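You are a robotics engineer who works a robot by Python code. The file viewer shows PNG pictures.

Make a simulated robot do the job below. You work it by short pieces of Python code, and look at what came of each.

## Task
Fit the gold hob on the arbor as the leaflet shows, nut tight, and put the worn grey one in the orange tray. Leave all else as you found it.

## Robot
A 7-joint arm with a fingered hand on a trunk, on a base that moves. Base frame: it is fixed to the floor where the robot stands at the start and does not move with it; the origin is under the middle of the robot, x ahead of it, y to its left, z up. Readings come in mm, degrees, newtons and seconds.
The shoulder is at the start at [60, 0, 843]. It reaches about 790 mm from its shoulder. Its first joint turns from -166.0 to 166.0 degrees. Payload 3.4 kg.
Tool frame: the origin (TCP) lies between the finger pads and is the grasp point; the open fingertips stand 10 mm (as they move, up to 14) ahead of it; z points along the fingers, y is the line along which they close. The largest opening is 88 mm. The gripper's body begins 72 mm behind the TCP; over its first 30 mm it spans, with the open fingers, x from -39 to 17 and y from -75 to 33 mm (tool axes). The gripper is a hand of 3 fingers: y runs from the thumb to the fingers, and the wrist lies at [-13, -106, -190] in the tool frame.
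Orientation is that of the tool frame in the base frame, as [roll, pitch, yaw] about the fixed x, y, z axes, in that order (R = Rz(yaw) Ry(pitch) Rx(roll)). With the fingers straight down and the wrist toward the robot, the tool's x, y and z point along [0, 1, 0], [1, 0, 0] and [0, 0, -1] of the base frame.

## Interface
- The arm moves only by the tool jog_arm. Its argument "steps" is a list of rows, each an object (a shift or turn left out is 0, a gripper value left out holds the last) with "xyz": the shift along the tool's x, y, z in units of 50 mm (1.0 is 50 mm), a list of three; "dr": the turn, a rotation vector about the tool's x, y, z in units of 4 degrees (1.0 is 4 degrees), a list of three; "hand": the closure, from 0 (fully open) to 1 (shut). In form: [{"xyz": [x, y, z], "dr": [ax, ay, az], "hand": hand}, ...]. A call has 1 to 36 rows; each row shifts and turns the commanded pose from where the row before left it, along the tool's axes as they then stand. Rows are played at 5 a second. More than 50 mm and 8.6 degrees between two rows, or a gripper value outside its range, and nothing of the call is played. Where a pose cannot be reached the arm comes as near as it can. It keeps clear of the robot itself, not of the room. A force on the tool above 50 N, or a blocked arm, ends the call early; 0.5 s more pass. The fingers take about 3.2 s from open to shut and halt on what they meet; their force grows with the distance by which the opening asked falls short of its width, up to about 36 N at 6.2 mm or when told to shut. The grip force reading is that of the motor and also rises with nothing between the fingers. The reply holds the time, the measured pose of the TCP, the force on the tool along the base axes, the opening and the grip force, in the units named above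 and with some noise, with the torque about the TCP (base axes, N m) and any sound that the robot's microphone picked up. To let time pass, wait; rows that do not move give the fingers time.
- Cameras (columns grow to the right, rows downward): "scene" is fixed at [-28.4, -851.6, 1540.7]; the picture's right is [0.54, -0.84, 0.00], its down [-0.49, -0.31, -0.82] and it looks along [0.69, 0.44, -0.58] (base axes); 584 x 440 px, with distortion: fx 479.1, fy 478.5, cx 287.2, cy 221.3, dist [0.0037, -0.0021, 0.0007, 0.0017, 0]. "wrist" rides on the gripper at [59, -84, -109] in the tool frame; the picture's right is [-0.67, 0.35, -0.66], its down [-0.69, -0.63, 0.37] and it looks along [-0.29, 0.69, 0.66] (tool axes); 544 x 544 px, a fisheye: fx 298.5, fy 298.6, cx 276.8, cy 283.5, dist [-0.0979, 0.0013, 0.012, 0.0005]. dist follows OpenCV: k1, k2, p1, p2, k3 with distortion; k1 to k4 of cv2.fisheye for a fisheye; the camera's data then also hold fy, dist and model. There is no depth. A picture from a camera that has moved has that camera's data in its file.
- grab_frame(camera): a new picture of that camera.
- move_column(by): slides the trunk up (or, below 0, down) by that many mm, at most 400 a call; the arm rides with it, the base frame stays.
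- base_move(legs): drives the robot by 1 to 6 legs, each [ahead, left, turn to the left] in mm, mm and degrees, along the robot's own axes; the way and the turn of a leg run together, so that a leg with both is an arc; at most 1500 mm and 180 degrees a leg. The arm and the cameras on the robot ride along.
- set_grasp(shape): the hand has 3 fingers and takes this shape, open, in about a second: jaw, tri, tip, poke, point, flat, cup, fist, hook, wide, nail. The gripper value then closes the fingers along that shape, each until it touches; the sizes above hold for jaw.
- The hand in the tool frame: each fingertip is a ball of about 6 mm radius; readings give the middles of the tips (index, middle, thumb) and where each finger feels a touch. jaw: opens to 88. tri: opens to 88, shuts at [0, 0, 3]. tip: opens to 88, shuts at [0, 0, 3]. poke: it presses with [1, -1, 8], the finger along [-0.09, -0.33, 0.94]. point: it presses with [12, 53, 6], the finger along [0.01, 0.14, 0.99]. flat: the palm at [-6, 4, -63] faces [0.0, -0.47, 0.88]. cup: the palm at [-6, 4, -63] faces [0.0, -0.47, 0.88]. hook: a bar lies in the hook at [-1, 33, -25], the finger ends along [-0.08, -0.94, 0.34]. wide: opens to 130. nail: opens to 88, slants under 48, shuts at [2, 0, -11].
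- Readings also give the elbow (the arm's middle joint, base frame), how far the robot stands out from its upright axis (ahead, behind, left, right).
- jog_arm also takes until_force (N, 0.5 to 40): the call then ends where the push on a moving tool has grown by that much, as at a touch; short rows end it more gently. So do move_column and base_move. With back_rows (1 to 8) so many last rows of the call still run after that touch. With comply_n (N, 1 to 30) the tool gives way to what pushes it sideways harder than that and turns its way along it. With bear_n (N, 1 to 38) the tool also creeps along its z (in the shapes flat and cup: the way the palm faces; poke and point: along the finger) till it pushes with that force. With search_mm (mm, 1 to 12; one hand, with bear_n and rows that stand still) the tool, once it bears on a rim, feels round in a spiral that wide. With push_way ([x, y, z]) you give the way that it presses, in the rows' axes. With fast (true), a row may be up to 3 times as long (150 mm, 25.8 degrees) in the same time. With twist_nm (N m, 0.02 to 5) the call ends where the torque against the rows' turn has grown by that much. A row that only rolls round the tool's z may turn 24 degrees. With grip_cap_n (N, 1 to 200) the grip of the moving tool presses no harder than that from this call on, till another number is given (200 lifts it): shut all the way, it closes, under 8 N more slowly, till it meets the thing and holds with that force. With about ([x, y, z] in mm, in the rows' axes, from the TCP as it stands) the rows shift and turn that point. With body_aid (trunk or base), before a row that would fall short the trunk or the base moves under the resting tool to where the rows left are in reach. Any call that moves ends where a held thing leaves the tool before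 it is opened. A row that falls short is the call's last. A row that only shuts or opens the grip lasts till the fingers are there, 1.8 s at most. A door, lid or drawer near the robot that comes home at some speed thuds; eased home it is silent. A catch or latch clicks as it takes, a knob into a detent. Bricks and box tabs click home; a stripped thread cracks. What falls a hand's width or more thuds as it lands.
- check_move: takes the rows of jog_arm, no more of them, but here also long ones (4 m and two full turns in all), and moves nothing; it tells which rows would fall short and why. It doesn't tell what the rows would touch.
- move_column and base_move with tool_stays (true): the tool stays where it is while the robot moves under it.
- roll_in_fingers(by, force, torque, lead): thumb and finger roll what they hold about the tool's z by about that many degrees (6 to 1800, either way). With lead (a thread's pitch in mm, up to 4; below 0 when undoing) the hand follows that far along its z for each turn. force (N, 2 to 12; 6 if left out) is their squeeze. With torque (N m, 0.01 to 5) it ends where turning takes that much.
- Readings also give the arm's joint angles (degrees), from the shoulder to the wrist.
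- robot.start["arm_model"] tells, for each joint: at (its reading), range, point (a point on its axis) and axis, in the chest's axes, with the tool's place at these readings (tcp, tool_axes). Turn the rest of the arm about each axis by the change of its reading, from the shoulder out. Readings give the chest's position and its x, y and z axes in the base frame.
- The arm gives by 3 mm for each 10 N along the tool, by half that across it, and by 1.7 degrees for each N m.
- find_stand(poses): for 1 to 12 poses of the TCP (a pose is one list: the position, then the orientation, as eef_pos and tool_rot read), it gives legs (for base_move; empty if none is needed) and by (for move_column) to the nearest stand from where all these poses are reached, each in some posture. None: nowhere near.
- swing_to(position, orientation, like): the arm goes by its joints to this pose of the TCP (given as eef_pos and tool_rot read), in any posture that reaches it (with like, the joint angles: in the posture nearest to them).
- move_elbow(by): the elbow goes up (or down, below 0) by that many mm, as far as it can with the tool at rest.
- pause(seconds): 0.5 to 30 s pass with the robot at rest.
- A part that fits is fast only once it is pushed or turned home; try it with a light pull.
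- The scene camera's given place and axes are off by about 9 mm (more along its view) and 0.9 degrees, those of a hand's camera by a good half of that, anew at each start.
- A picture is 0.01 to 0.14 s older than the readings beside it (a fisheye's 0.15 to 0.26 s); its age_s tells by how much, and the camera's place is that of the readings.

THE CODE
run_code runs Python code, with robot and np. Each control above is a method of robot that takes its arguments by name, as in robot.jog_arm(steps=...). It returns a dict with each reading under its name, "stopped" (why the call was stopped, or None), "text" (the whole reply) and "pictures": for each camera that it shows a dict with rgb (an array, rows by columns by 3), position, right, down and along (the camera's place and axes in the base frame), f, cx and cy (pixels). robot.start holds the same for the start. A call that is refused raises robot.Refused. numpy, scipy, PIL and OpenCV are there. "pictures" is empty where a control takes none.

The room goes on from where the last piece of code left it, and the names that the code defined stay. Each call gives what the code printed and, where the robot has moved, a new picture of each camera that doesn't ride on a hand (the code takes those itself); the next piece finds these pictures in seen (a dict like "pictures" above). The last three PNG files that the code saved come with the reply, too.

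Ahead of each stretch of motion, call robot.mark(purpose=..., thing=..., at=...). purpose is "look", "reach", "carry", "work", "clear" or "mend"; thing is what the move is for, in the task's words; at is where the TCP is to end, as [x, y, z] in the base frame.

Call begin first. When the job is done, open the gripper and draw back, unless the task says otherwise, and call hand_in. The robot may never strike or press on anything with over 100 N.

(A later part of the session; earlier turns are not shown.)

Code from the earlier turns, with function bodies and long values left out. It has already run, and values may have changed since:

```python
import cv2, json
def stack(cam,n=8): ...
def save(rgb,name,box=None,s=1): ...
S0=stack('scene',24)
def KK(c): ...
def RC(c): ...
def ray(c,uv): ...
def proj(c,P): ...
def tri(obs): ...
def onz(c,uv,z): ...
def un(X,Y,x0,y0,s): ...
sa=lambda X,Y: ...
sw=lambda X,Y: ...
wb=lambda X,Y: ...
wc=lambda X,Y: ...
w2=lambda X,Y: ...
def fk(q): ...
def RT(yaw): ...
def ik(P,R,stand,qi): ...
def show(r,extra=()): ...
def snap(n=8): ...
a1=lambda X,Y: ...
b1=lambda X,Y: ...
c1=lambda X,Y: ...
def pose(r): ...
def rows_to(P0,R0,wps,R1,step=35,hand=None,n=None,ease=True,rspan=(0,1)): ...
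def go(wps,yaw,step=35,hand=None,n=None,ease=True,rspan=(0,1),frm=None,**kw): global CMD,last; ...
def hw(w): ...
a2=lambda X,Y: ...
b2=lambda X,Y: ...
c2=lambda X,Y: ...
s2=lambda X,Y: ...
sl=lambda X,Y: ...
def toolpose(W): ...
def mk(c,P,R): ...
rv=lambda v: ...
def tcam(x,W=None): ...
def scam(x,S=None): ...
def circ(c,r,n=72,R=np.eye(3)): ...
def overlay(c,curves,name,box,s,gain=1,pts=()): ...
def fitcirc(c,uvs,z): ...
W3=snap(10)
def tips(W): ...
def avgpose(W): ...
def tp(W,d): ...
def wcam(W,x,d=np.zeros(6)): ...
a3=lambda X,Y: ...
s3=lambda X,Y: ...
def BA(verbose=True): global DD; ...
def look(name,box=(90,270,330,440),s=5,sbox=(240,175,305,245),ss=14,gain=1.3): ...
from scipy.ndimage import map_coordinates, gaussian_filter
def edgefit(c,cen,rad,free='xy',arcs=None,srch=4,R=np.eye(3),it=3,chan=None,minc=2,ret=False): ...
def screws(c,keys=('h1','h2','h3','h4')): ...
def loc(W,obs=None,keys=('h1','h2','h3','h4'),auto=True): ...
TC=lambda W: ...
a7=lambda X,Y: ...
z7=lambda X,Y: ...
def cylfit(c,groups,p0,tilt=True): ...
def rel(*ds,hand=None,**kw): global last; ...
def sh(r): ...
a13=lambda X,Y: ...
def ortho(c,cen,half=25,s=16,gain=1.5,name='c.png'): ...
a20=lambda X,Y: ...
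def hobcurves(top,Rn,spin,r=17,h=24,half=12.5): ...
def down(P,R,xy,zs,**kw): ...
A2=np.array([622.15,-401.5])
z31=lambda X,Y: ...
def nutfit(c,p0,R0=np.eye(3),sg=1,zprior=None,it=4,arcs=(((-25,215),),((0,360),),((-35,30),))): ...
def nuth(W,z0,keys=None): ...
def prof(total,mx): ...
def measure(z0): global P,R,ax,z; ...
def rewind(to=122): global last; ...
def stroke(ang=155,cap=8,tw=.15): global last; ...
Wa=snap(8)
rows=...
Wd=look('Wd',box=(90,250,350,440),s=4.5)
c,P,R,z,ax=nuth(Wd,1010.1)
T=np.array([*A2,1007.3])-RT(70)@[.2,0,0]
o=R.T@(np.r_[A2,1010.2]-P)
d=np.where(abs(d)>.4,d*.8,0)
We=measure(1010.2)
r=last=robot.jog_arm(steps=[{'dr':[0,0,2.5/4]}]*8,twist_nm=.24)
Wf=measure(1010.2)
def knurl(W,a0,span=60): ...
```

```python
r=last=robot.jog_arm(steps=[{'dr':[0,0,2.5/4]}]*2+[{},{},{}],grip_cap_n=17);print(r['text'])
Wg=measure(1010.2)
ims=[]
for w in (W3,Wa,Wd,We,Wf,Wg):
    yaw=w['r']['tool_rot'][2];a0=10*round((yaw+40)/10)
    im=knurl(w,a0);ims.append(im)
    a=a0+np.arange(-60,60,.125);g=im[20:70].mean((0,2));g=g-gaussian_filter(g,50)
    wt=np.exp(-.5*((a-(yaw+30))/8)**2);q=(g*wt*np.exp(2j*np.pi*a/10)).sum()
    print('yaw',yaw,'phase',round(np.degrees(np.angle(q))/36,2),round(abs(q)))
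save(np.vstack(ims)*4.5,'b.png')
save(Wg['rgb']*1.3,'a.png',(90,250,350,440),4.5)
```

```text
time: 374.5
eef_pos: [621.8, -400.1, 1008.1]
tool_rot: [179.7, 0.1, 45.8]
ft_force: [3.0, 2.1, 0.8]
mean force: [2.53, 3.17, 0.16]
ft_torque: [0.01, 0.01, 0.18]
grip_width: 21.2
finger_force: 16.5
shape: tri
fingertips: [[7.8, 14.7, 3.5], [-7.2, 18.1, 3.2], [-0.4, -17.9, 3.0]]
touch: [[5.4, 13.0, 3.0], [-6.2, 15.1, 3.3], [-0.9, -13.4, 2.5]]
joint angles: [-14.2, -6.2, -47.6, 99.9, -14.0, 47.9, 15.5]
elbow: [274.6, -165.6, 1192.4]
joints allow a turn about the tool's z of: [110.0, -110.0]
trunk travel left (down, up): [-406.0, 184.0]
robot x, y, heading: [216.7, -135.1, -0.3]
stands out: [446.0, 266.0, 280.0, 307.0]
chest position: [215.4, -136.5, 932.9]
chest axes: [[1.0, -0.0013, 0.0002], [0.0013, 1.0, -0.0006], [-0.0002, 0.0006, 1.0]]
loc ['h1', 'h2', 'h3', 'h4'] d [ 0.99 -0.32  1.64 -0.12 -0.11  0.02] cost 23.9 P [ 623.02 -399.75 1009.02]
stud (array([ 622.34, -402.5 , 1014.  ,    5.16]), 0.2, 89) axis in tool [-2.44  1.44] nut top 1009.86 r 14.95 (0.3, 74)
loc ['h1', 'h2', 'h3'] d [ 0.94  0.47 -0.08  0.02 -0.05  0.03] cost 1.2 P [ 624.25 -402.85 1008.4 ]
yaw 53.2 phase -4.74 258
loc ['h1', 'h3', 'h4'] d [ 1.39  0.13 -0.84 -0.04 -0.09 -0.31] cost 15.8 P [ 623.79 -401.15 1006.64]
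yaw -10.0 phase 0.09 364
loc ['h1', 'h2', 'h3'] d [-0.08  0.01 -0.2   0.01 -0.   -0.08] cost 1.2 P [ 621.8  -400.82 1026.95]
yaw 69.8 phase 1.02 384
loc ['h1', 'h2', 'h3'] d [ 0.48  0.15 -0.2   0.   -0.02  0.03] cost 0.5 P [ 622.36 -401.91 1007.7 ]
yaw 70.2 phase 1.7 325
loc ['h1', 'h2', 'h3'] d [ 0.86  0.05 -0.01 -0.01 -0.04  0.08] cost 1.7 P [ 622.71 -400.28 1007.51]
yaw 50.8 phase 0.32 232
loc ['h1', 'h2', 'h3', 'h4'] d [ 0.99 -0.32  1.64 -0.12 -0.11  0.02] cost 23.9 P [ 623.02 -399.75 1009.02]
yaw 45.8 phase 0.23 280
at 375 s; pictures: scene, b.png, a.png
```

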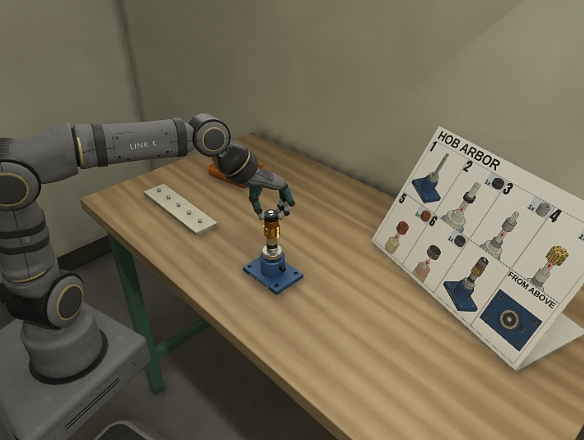

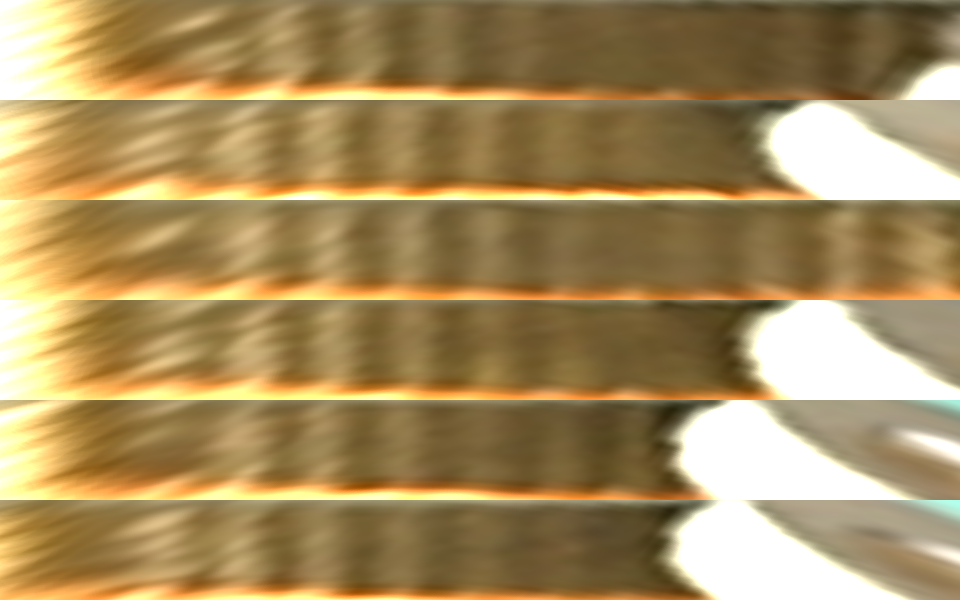

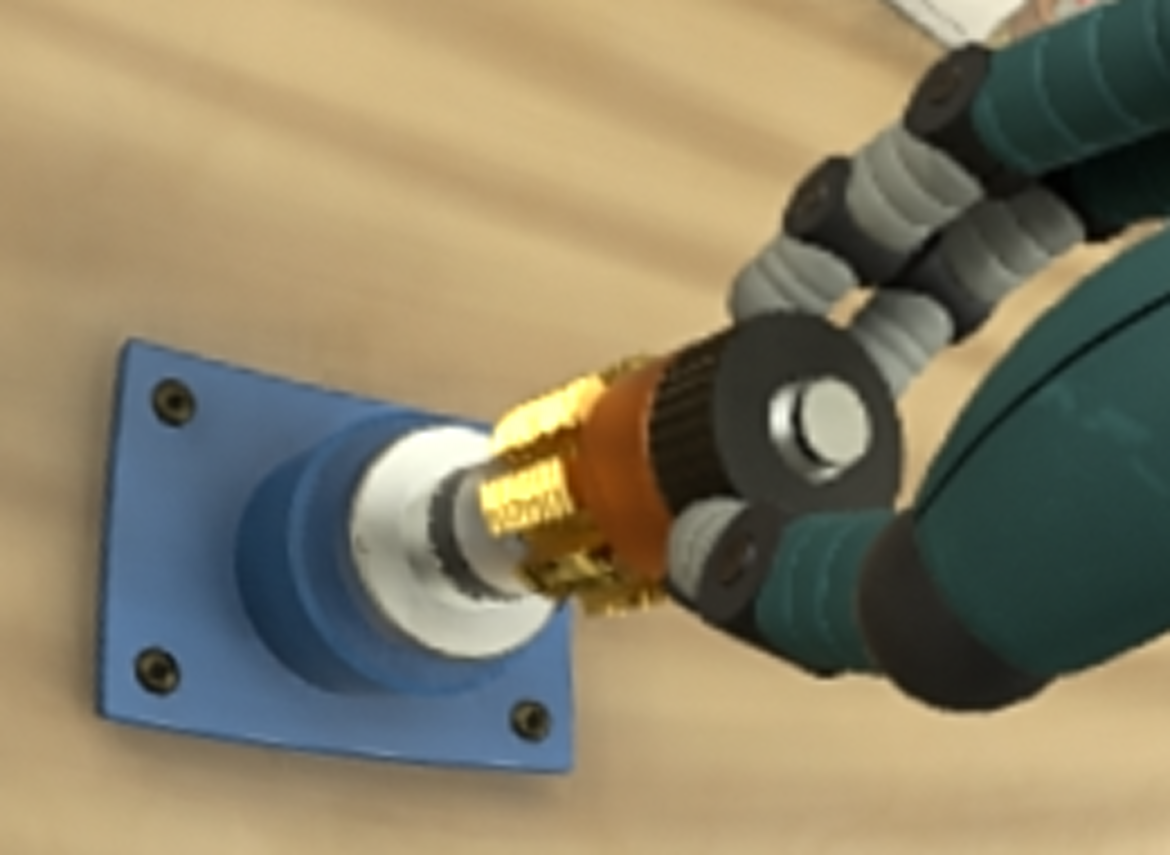

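```python
robot.mark(purpose='clear',thing='nut and arbor',at=[575,-300,1110])
r=rel((0,0,0),hand=hw(48));sh(r)
P0,R0=pose(r)
r=go([P0+[0,0,30],P0+[-8,18,70],[575,-300,1110]],62,hand=0,rspan=(.2,1));sh(r)
Wz=snap(10);Wz['r']=r
S1=stack('scene',24)
save(np.hstack([S0['rgb'][200:300,235:315],S1['rgb'][200:300,235:315]])*1.2,'a.png',None,8)
save(np.vstack([S0['rgb'][145:240,135:280],S1['rgb'][145:240,135:280]])*1.2,'b.png',None,6)
save(Wz['rgb'],'c.png',None,2)
g=S0['rgb'][300:350,330:400].mean((0,1))/S1['rgb'][300:350,330:400].mean((0,1));print(g)
print(S0['rgb'][206:232,268:275].mean((1,2)).round(0));print((S1['rgb']*g)[206:232,268:275].mean((1,2)).round(0))
```

```text
stopped None; time 376.0; eef_pos [621.8, -402.9, 1008.4]; tool_rot [179.8, 0.1, 45.4]; ft_force [0.2, 0.1, 0.2]; ft_torque [0.04, 0.01, -0.01]; grip_width 46.8; finger_force 0.1; fingertips [[6.6, 29.8, 4.0], [-6.9, 30.0, 2.9], [-0.5, -31.0, 1.7]]; mean force [1.03, 1.02, 0.13]; 
stopped None; time 377.9; eef_pos [575.5, -297.2, 1110.5]; tool_rot [-179.8, -0.2, 61.6]; ft_force [0.2, 0.1, -1.0]; ft_torque [0.02, -0.01, 0.02]; grip_width 87.1; finger_force 0.0; fingertips [[8.6, 48.2, 3.3], [-7.2, 50.3, 4.1], [-0.3, -50.4, 1.1]]; 
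[1. 1. 1.]
[114. 113. 114.  80.  89. 179. 169.  64. 153.  80.  65.  37.  18.  20.  20.  14.  63.  59.  40.  43.  44.  43.  45.  64.  71.  59.]
[114. 113. 113.  84.  88. 179. 170.  68. 154.  79.  64.  40.  16.  19.  18.  13.  65.  59.  42.  44.  45.  44.  44.  62.  68.  64.]
at 378 s; pictures: scene, a.png, b.png, c.png
```

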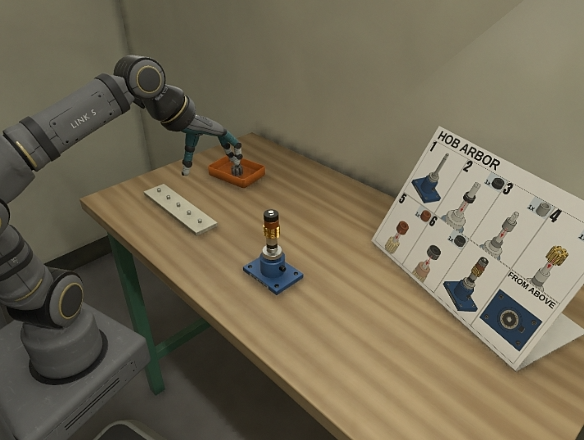

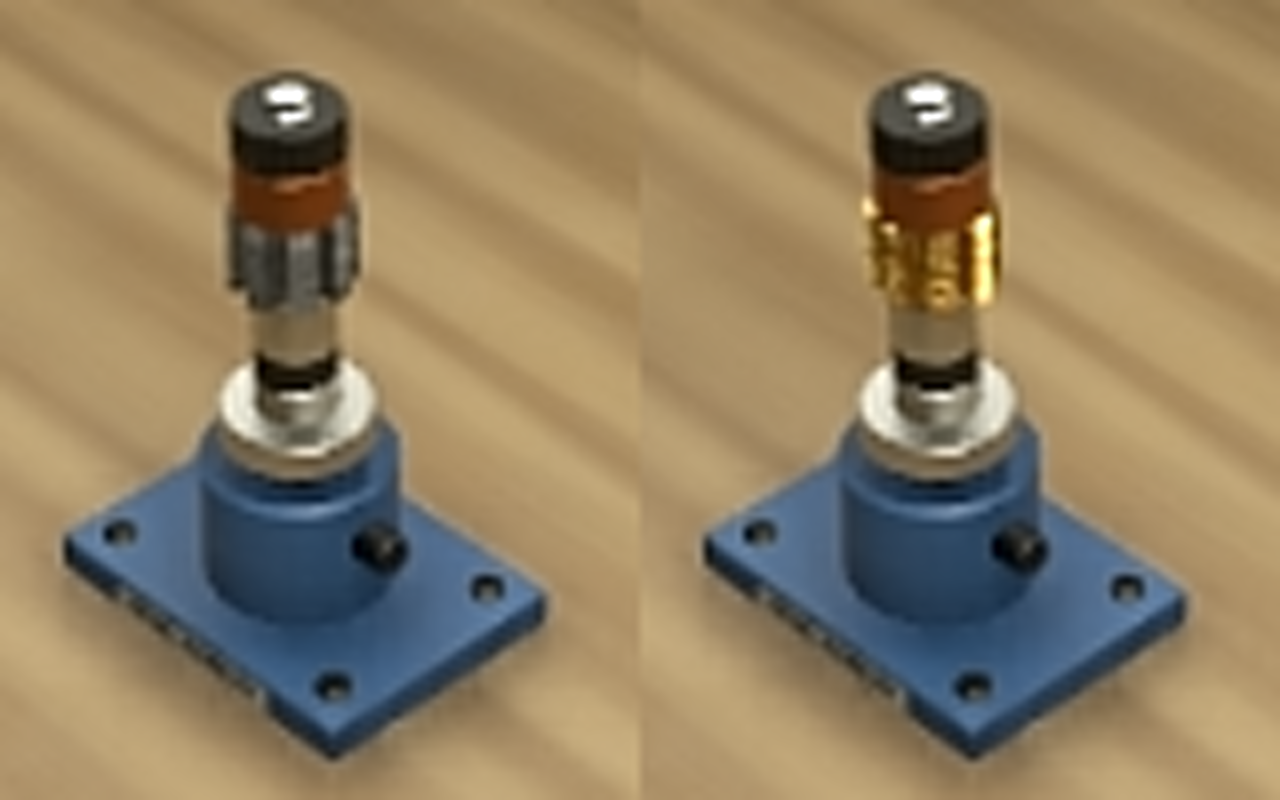

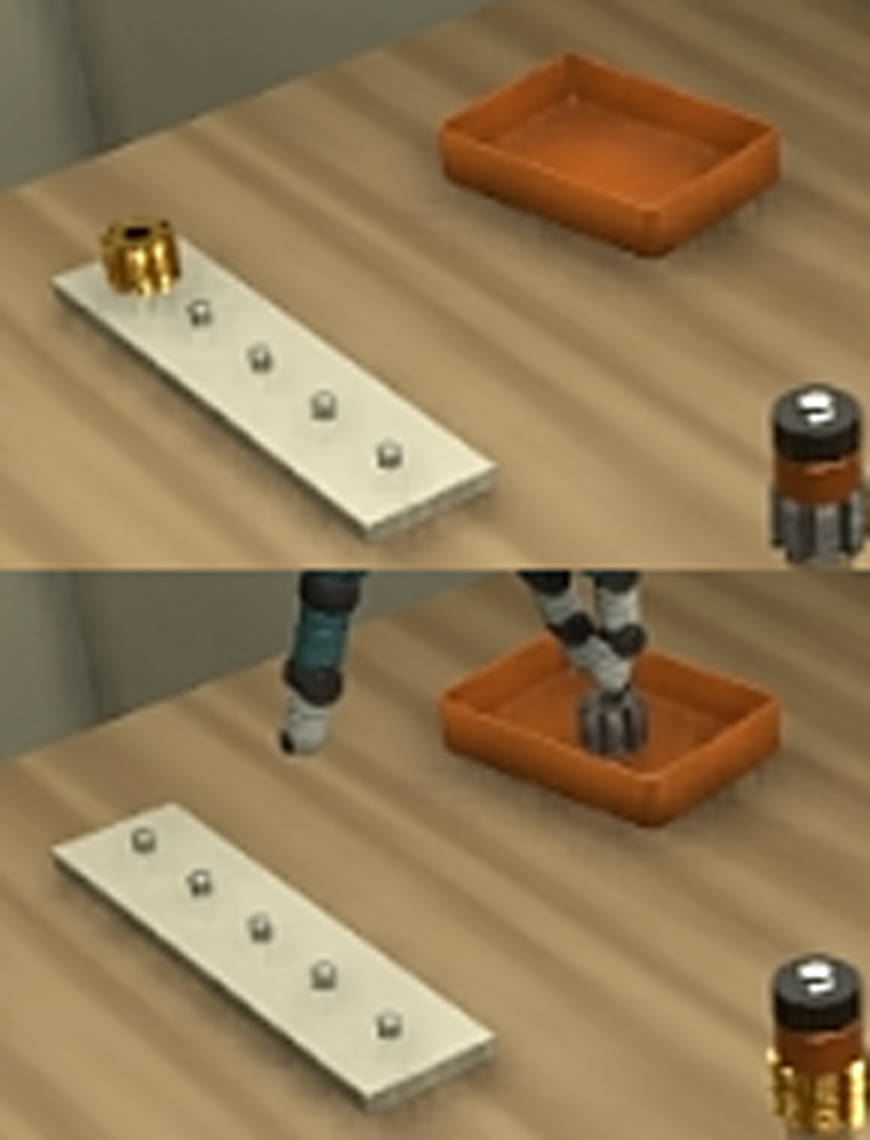

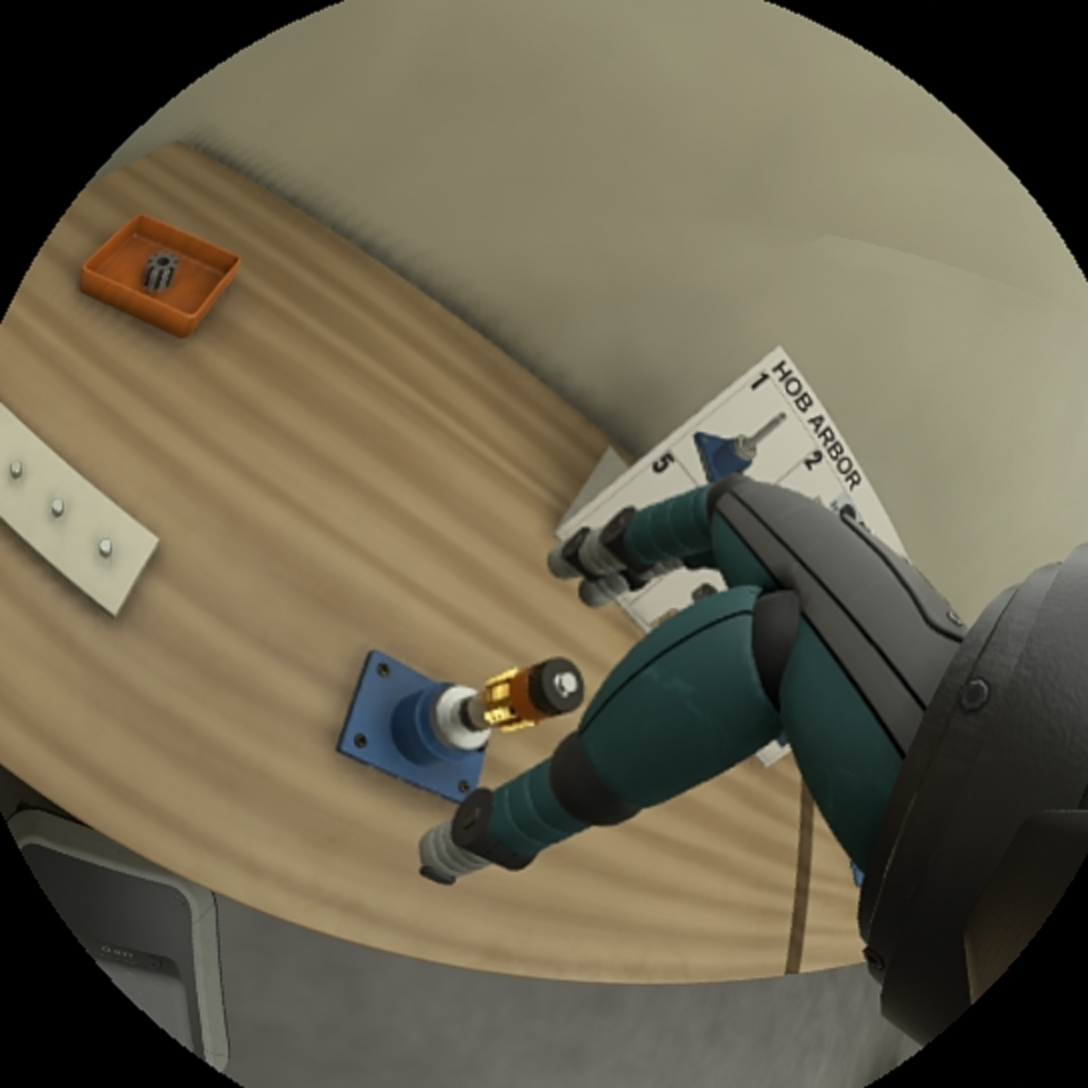

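Request:
hand_in()

```text
Handed in.
```

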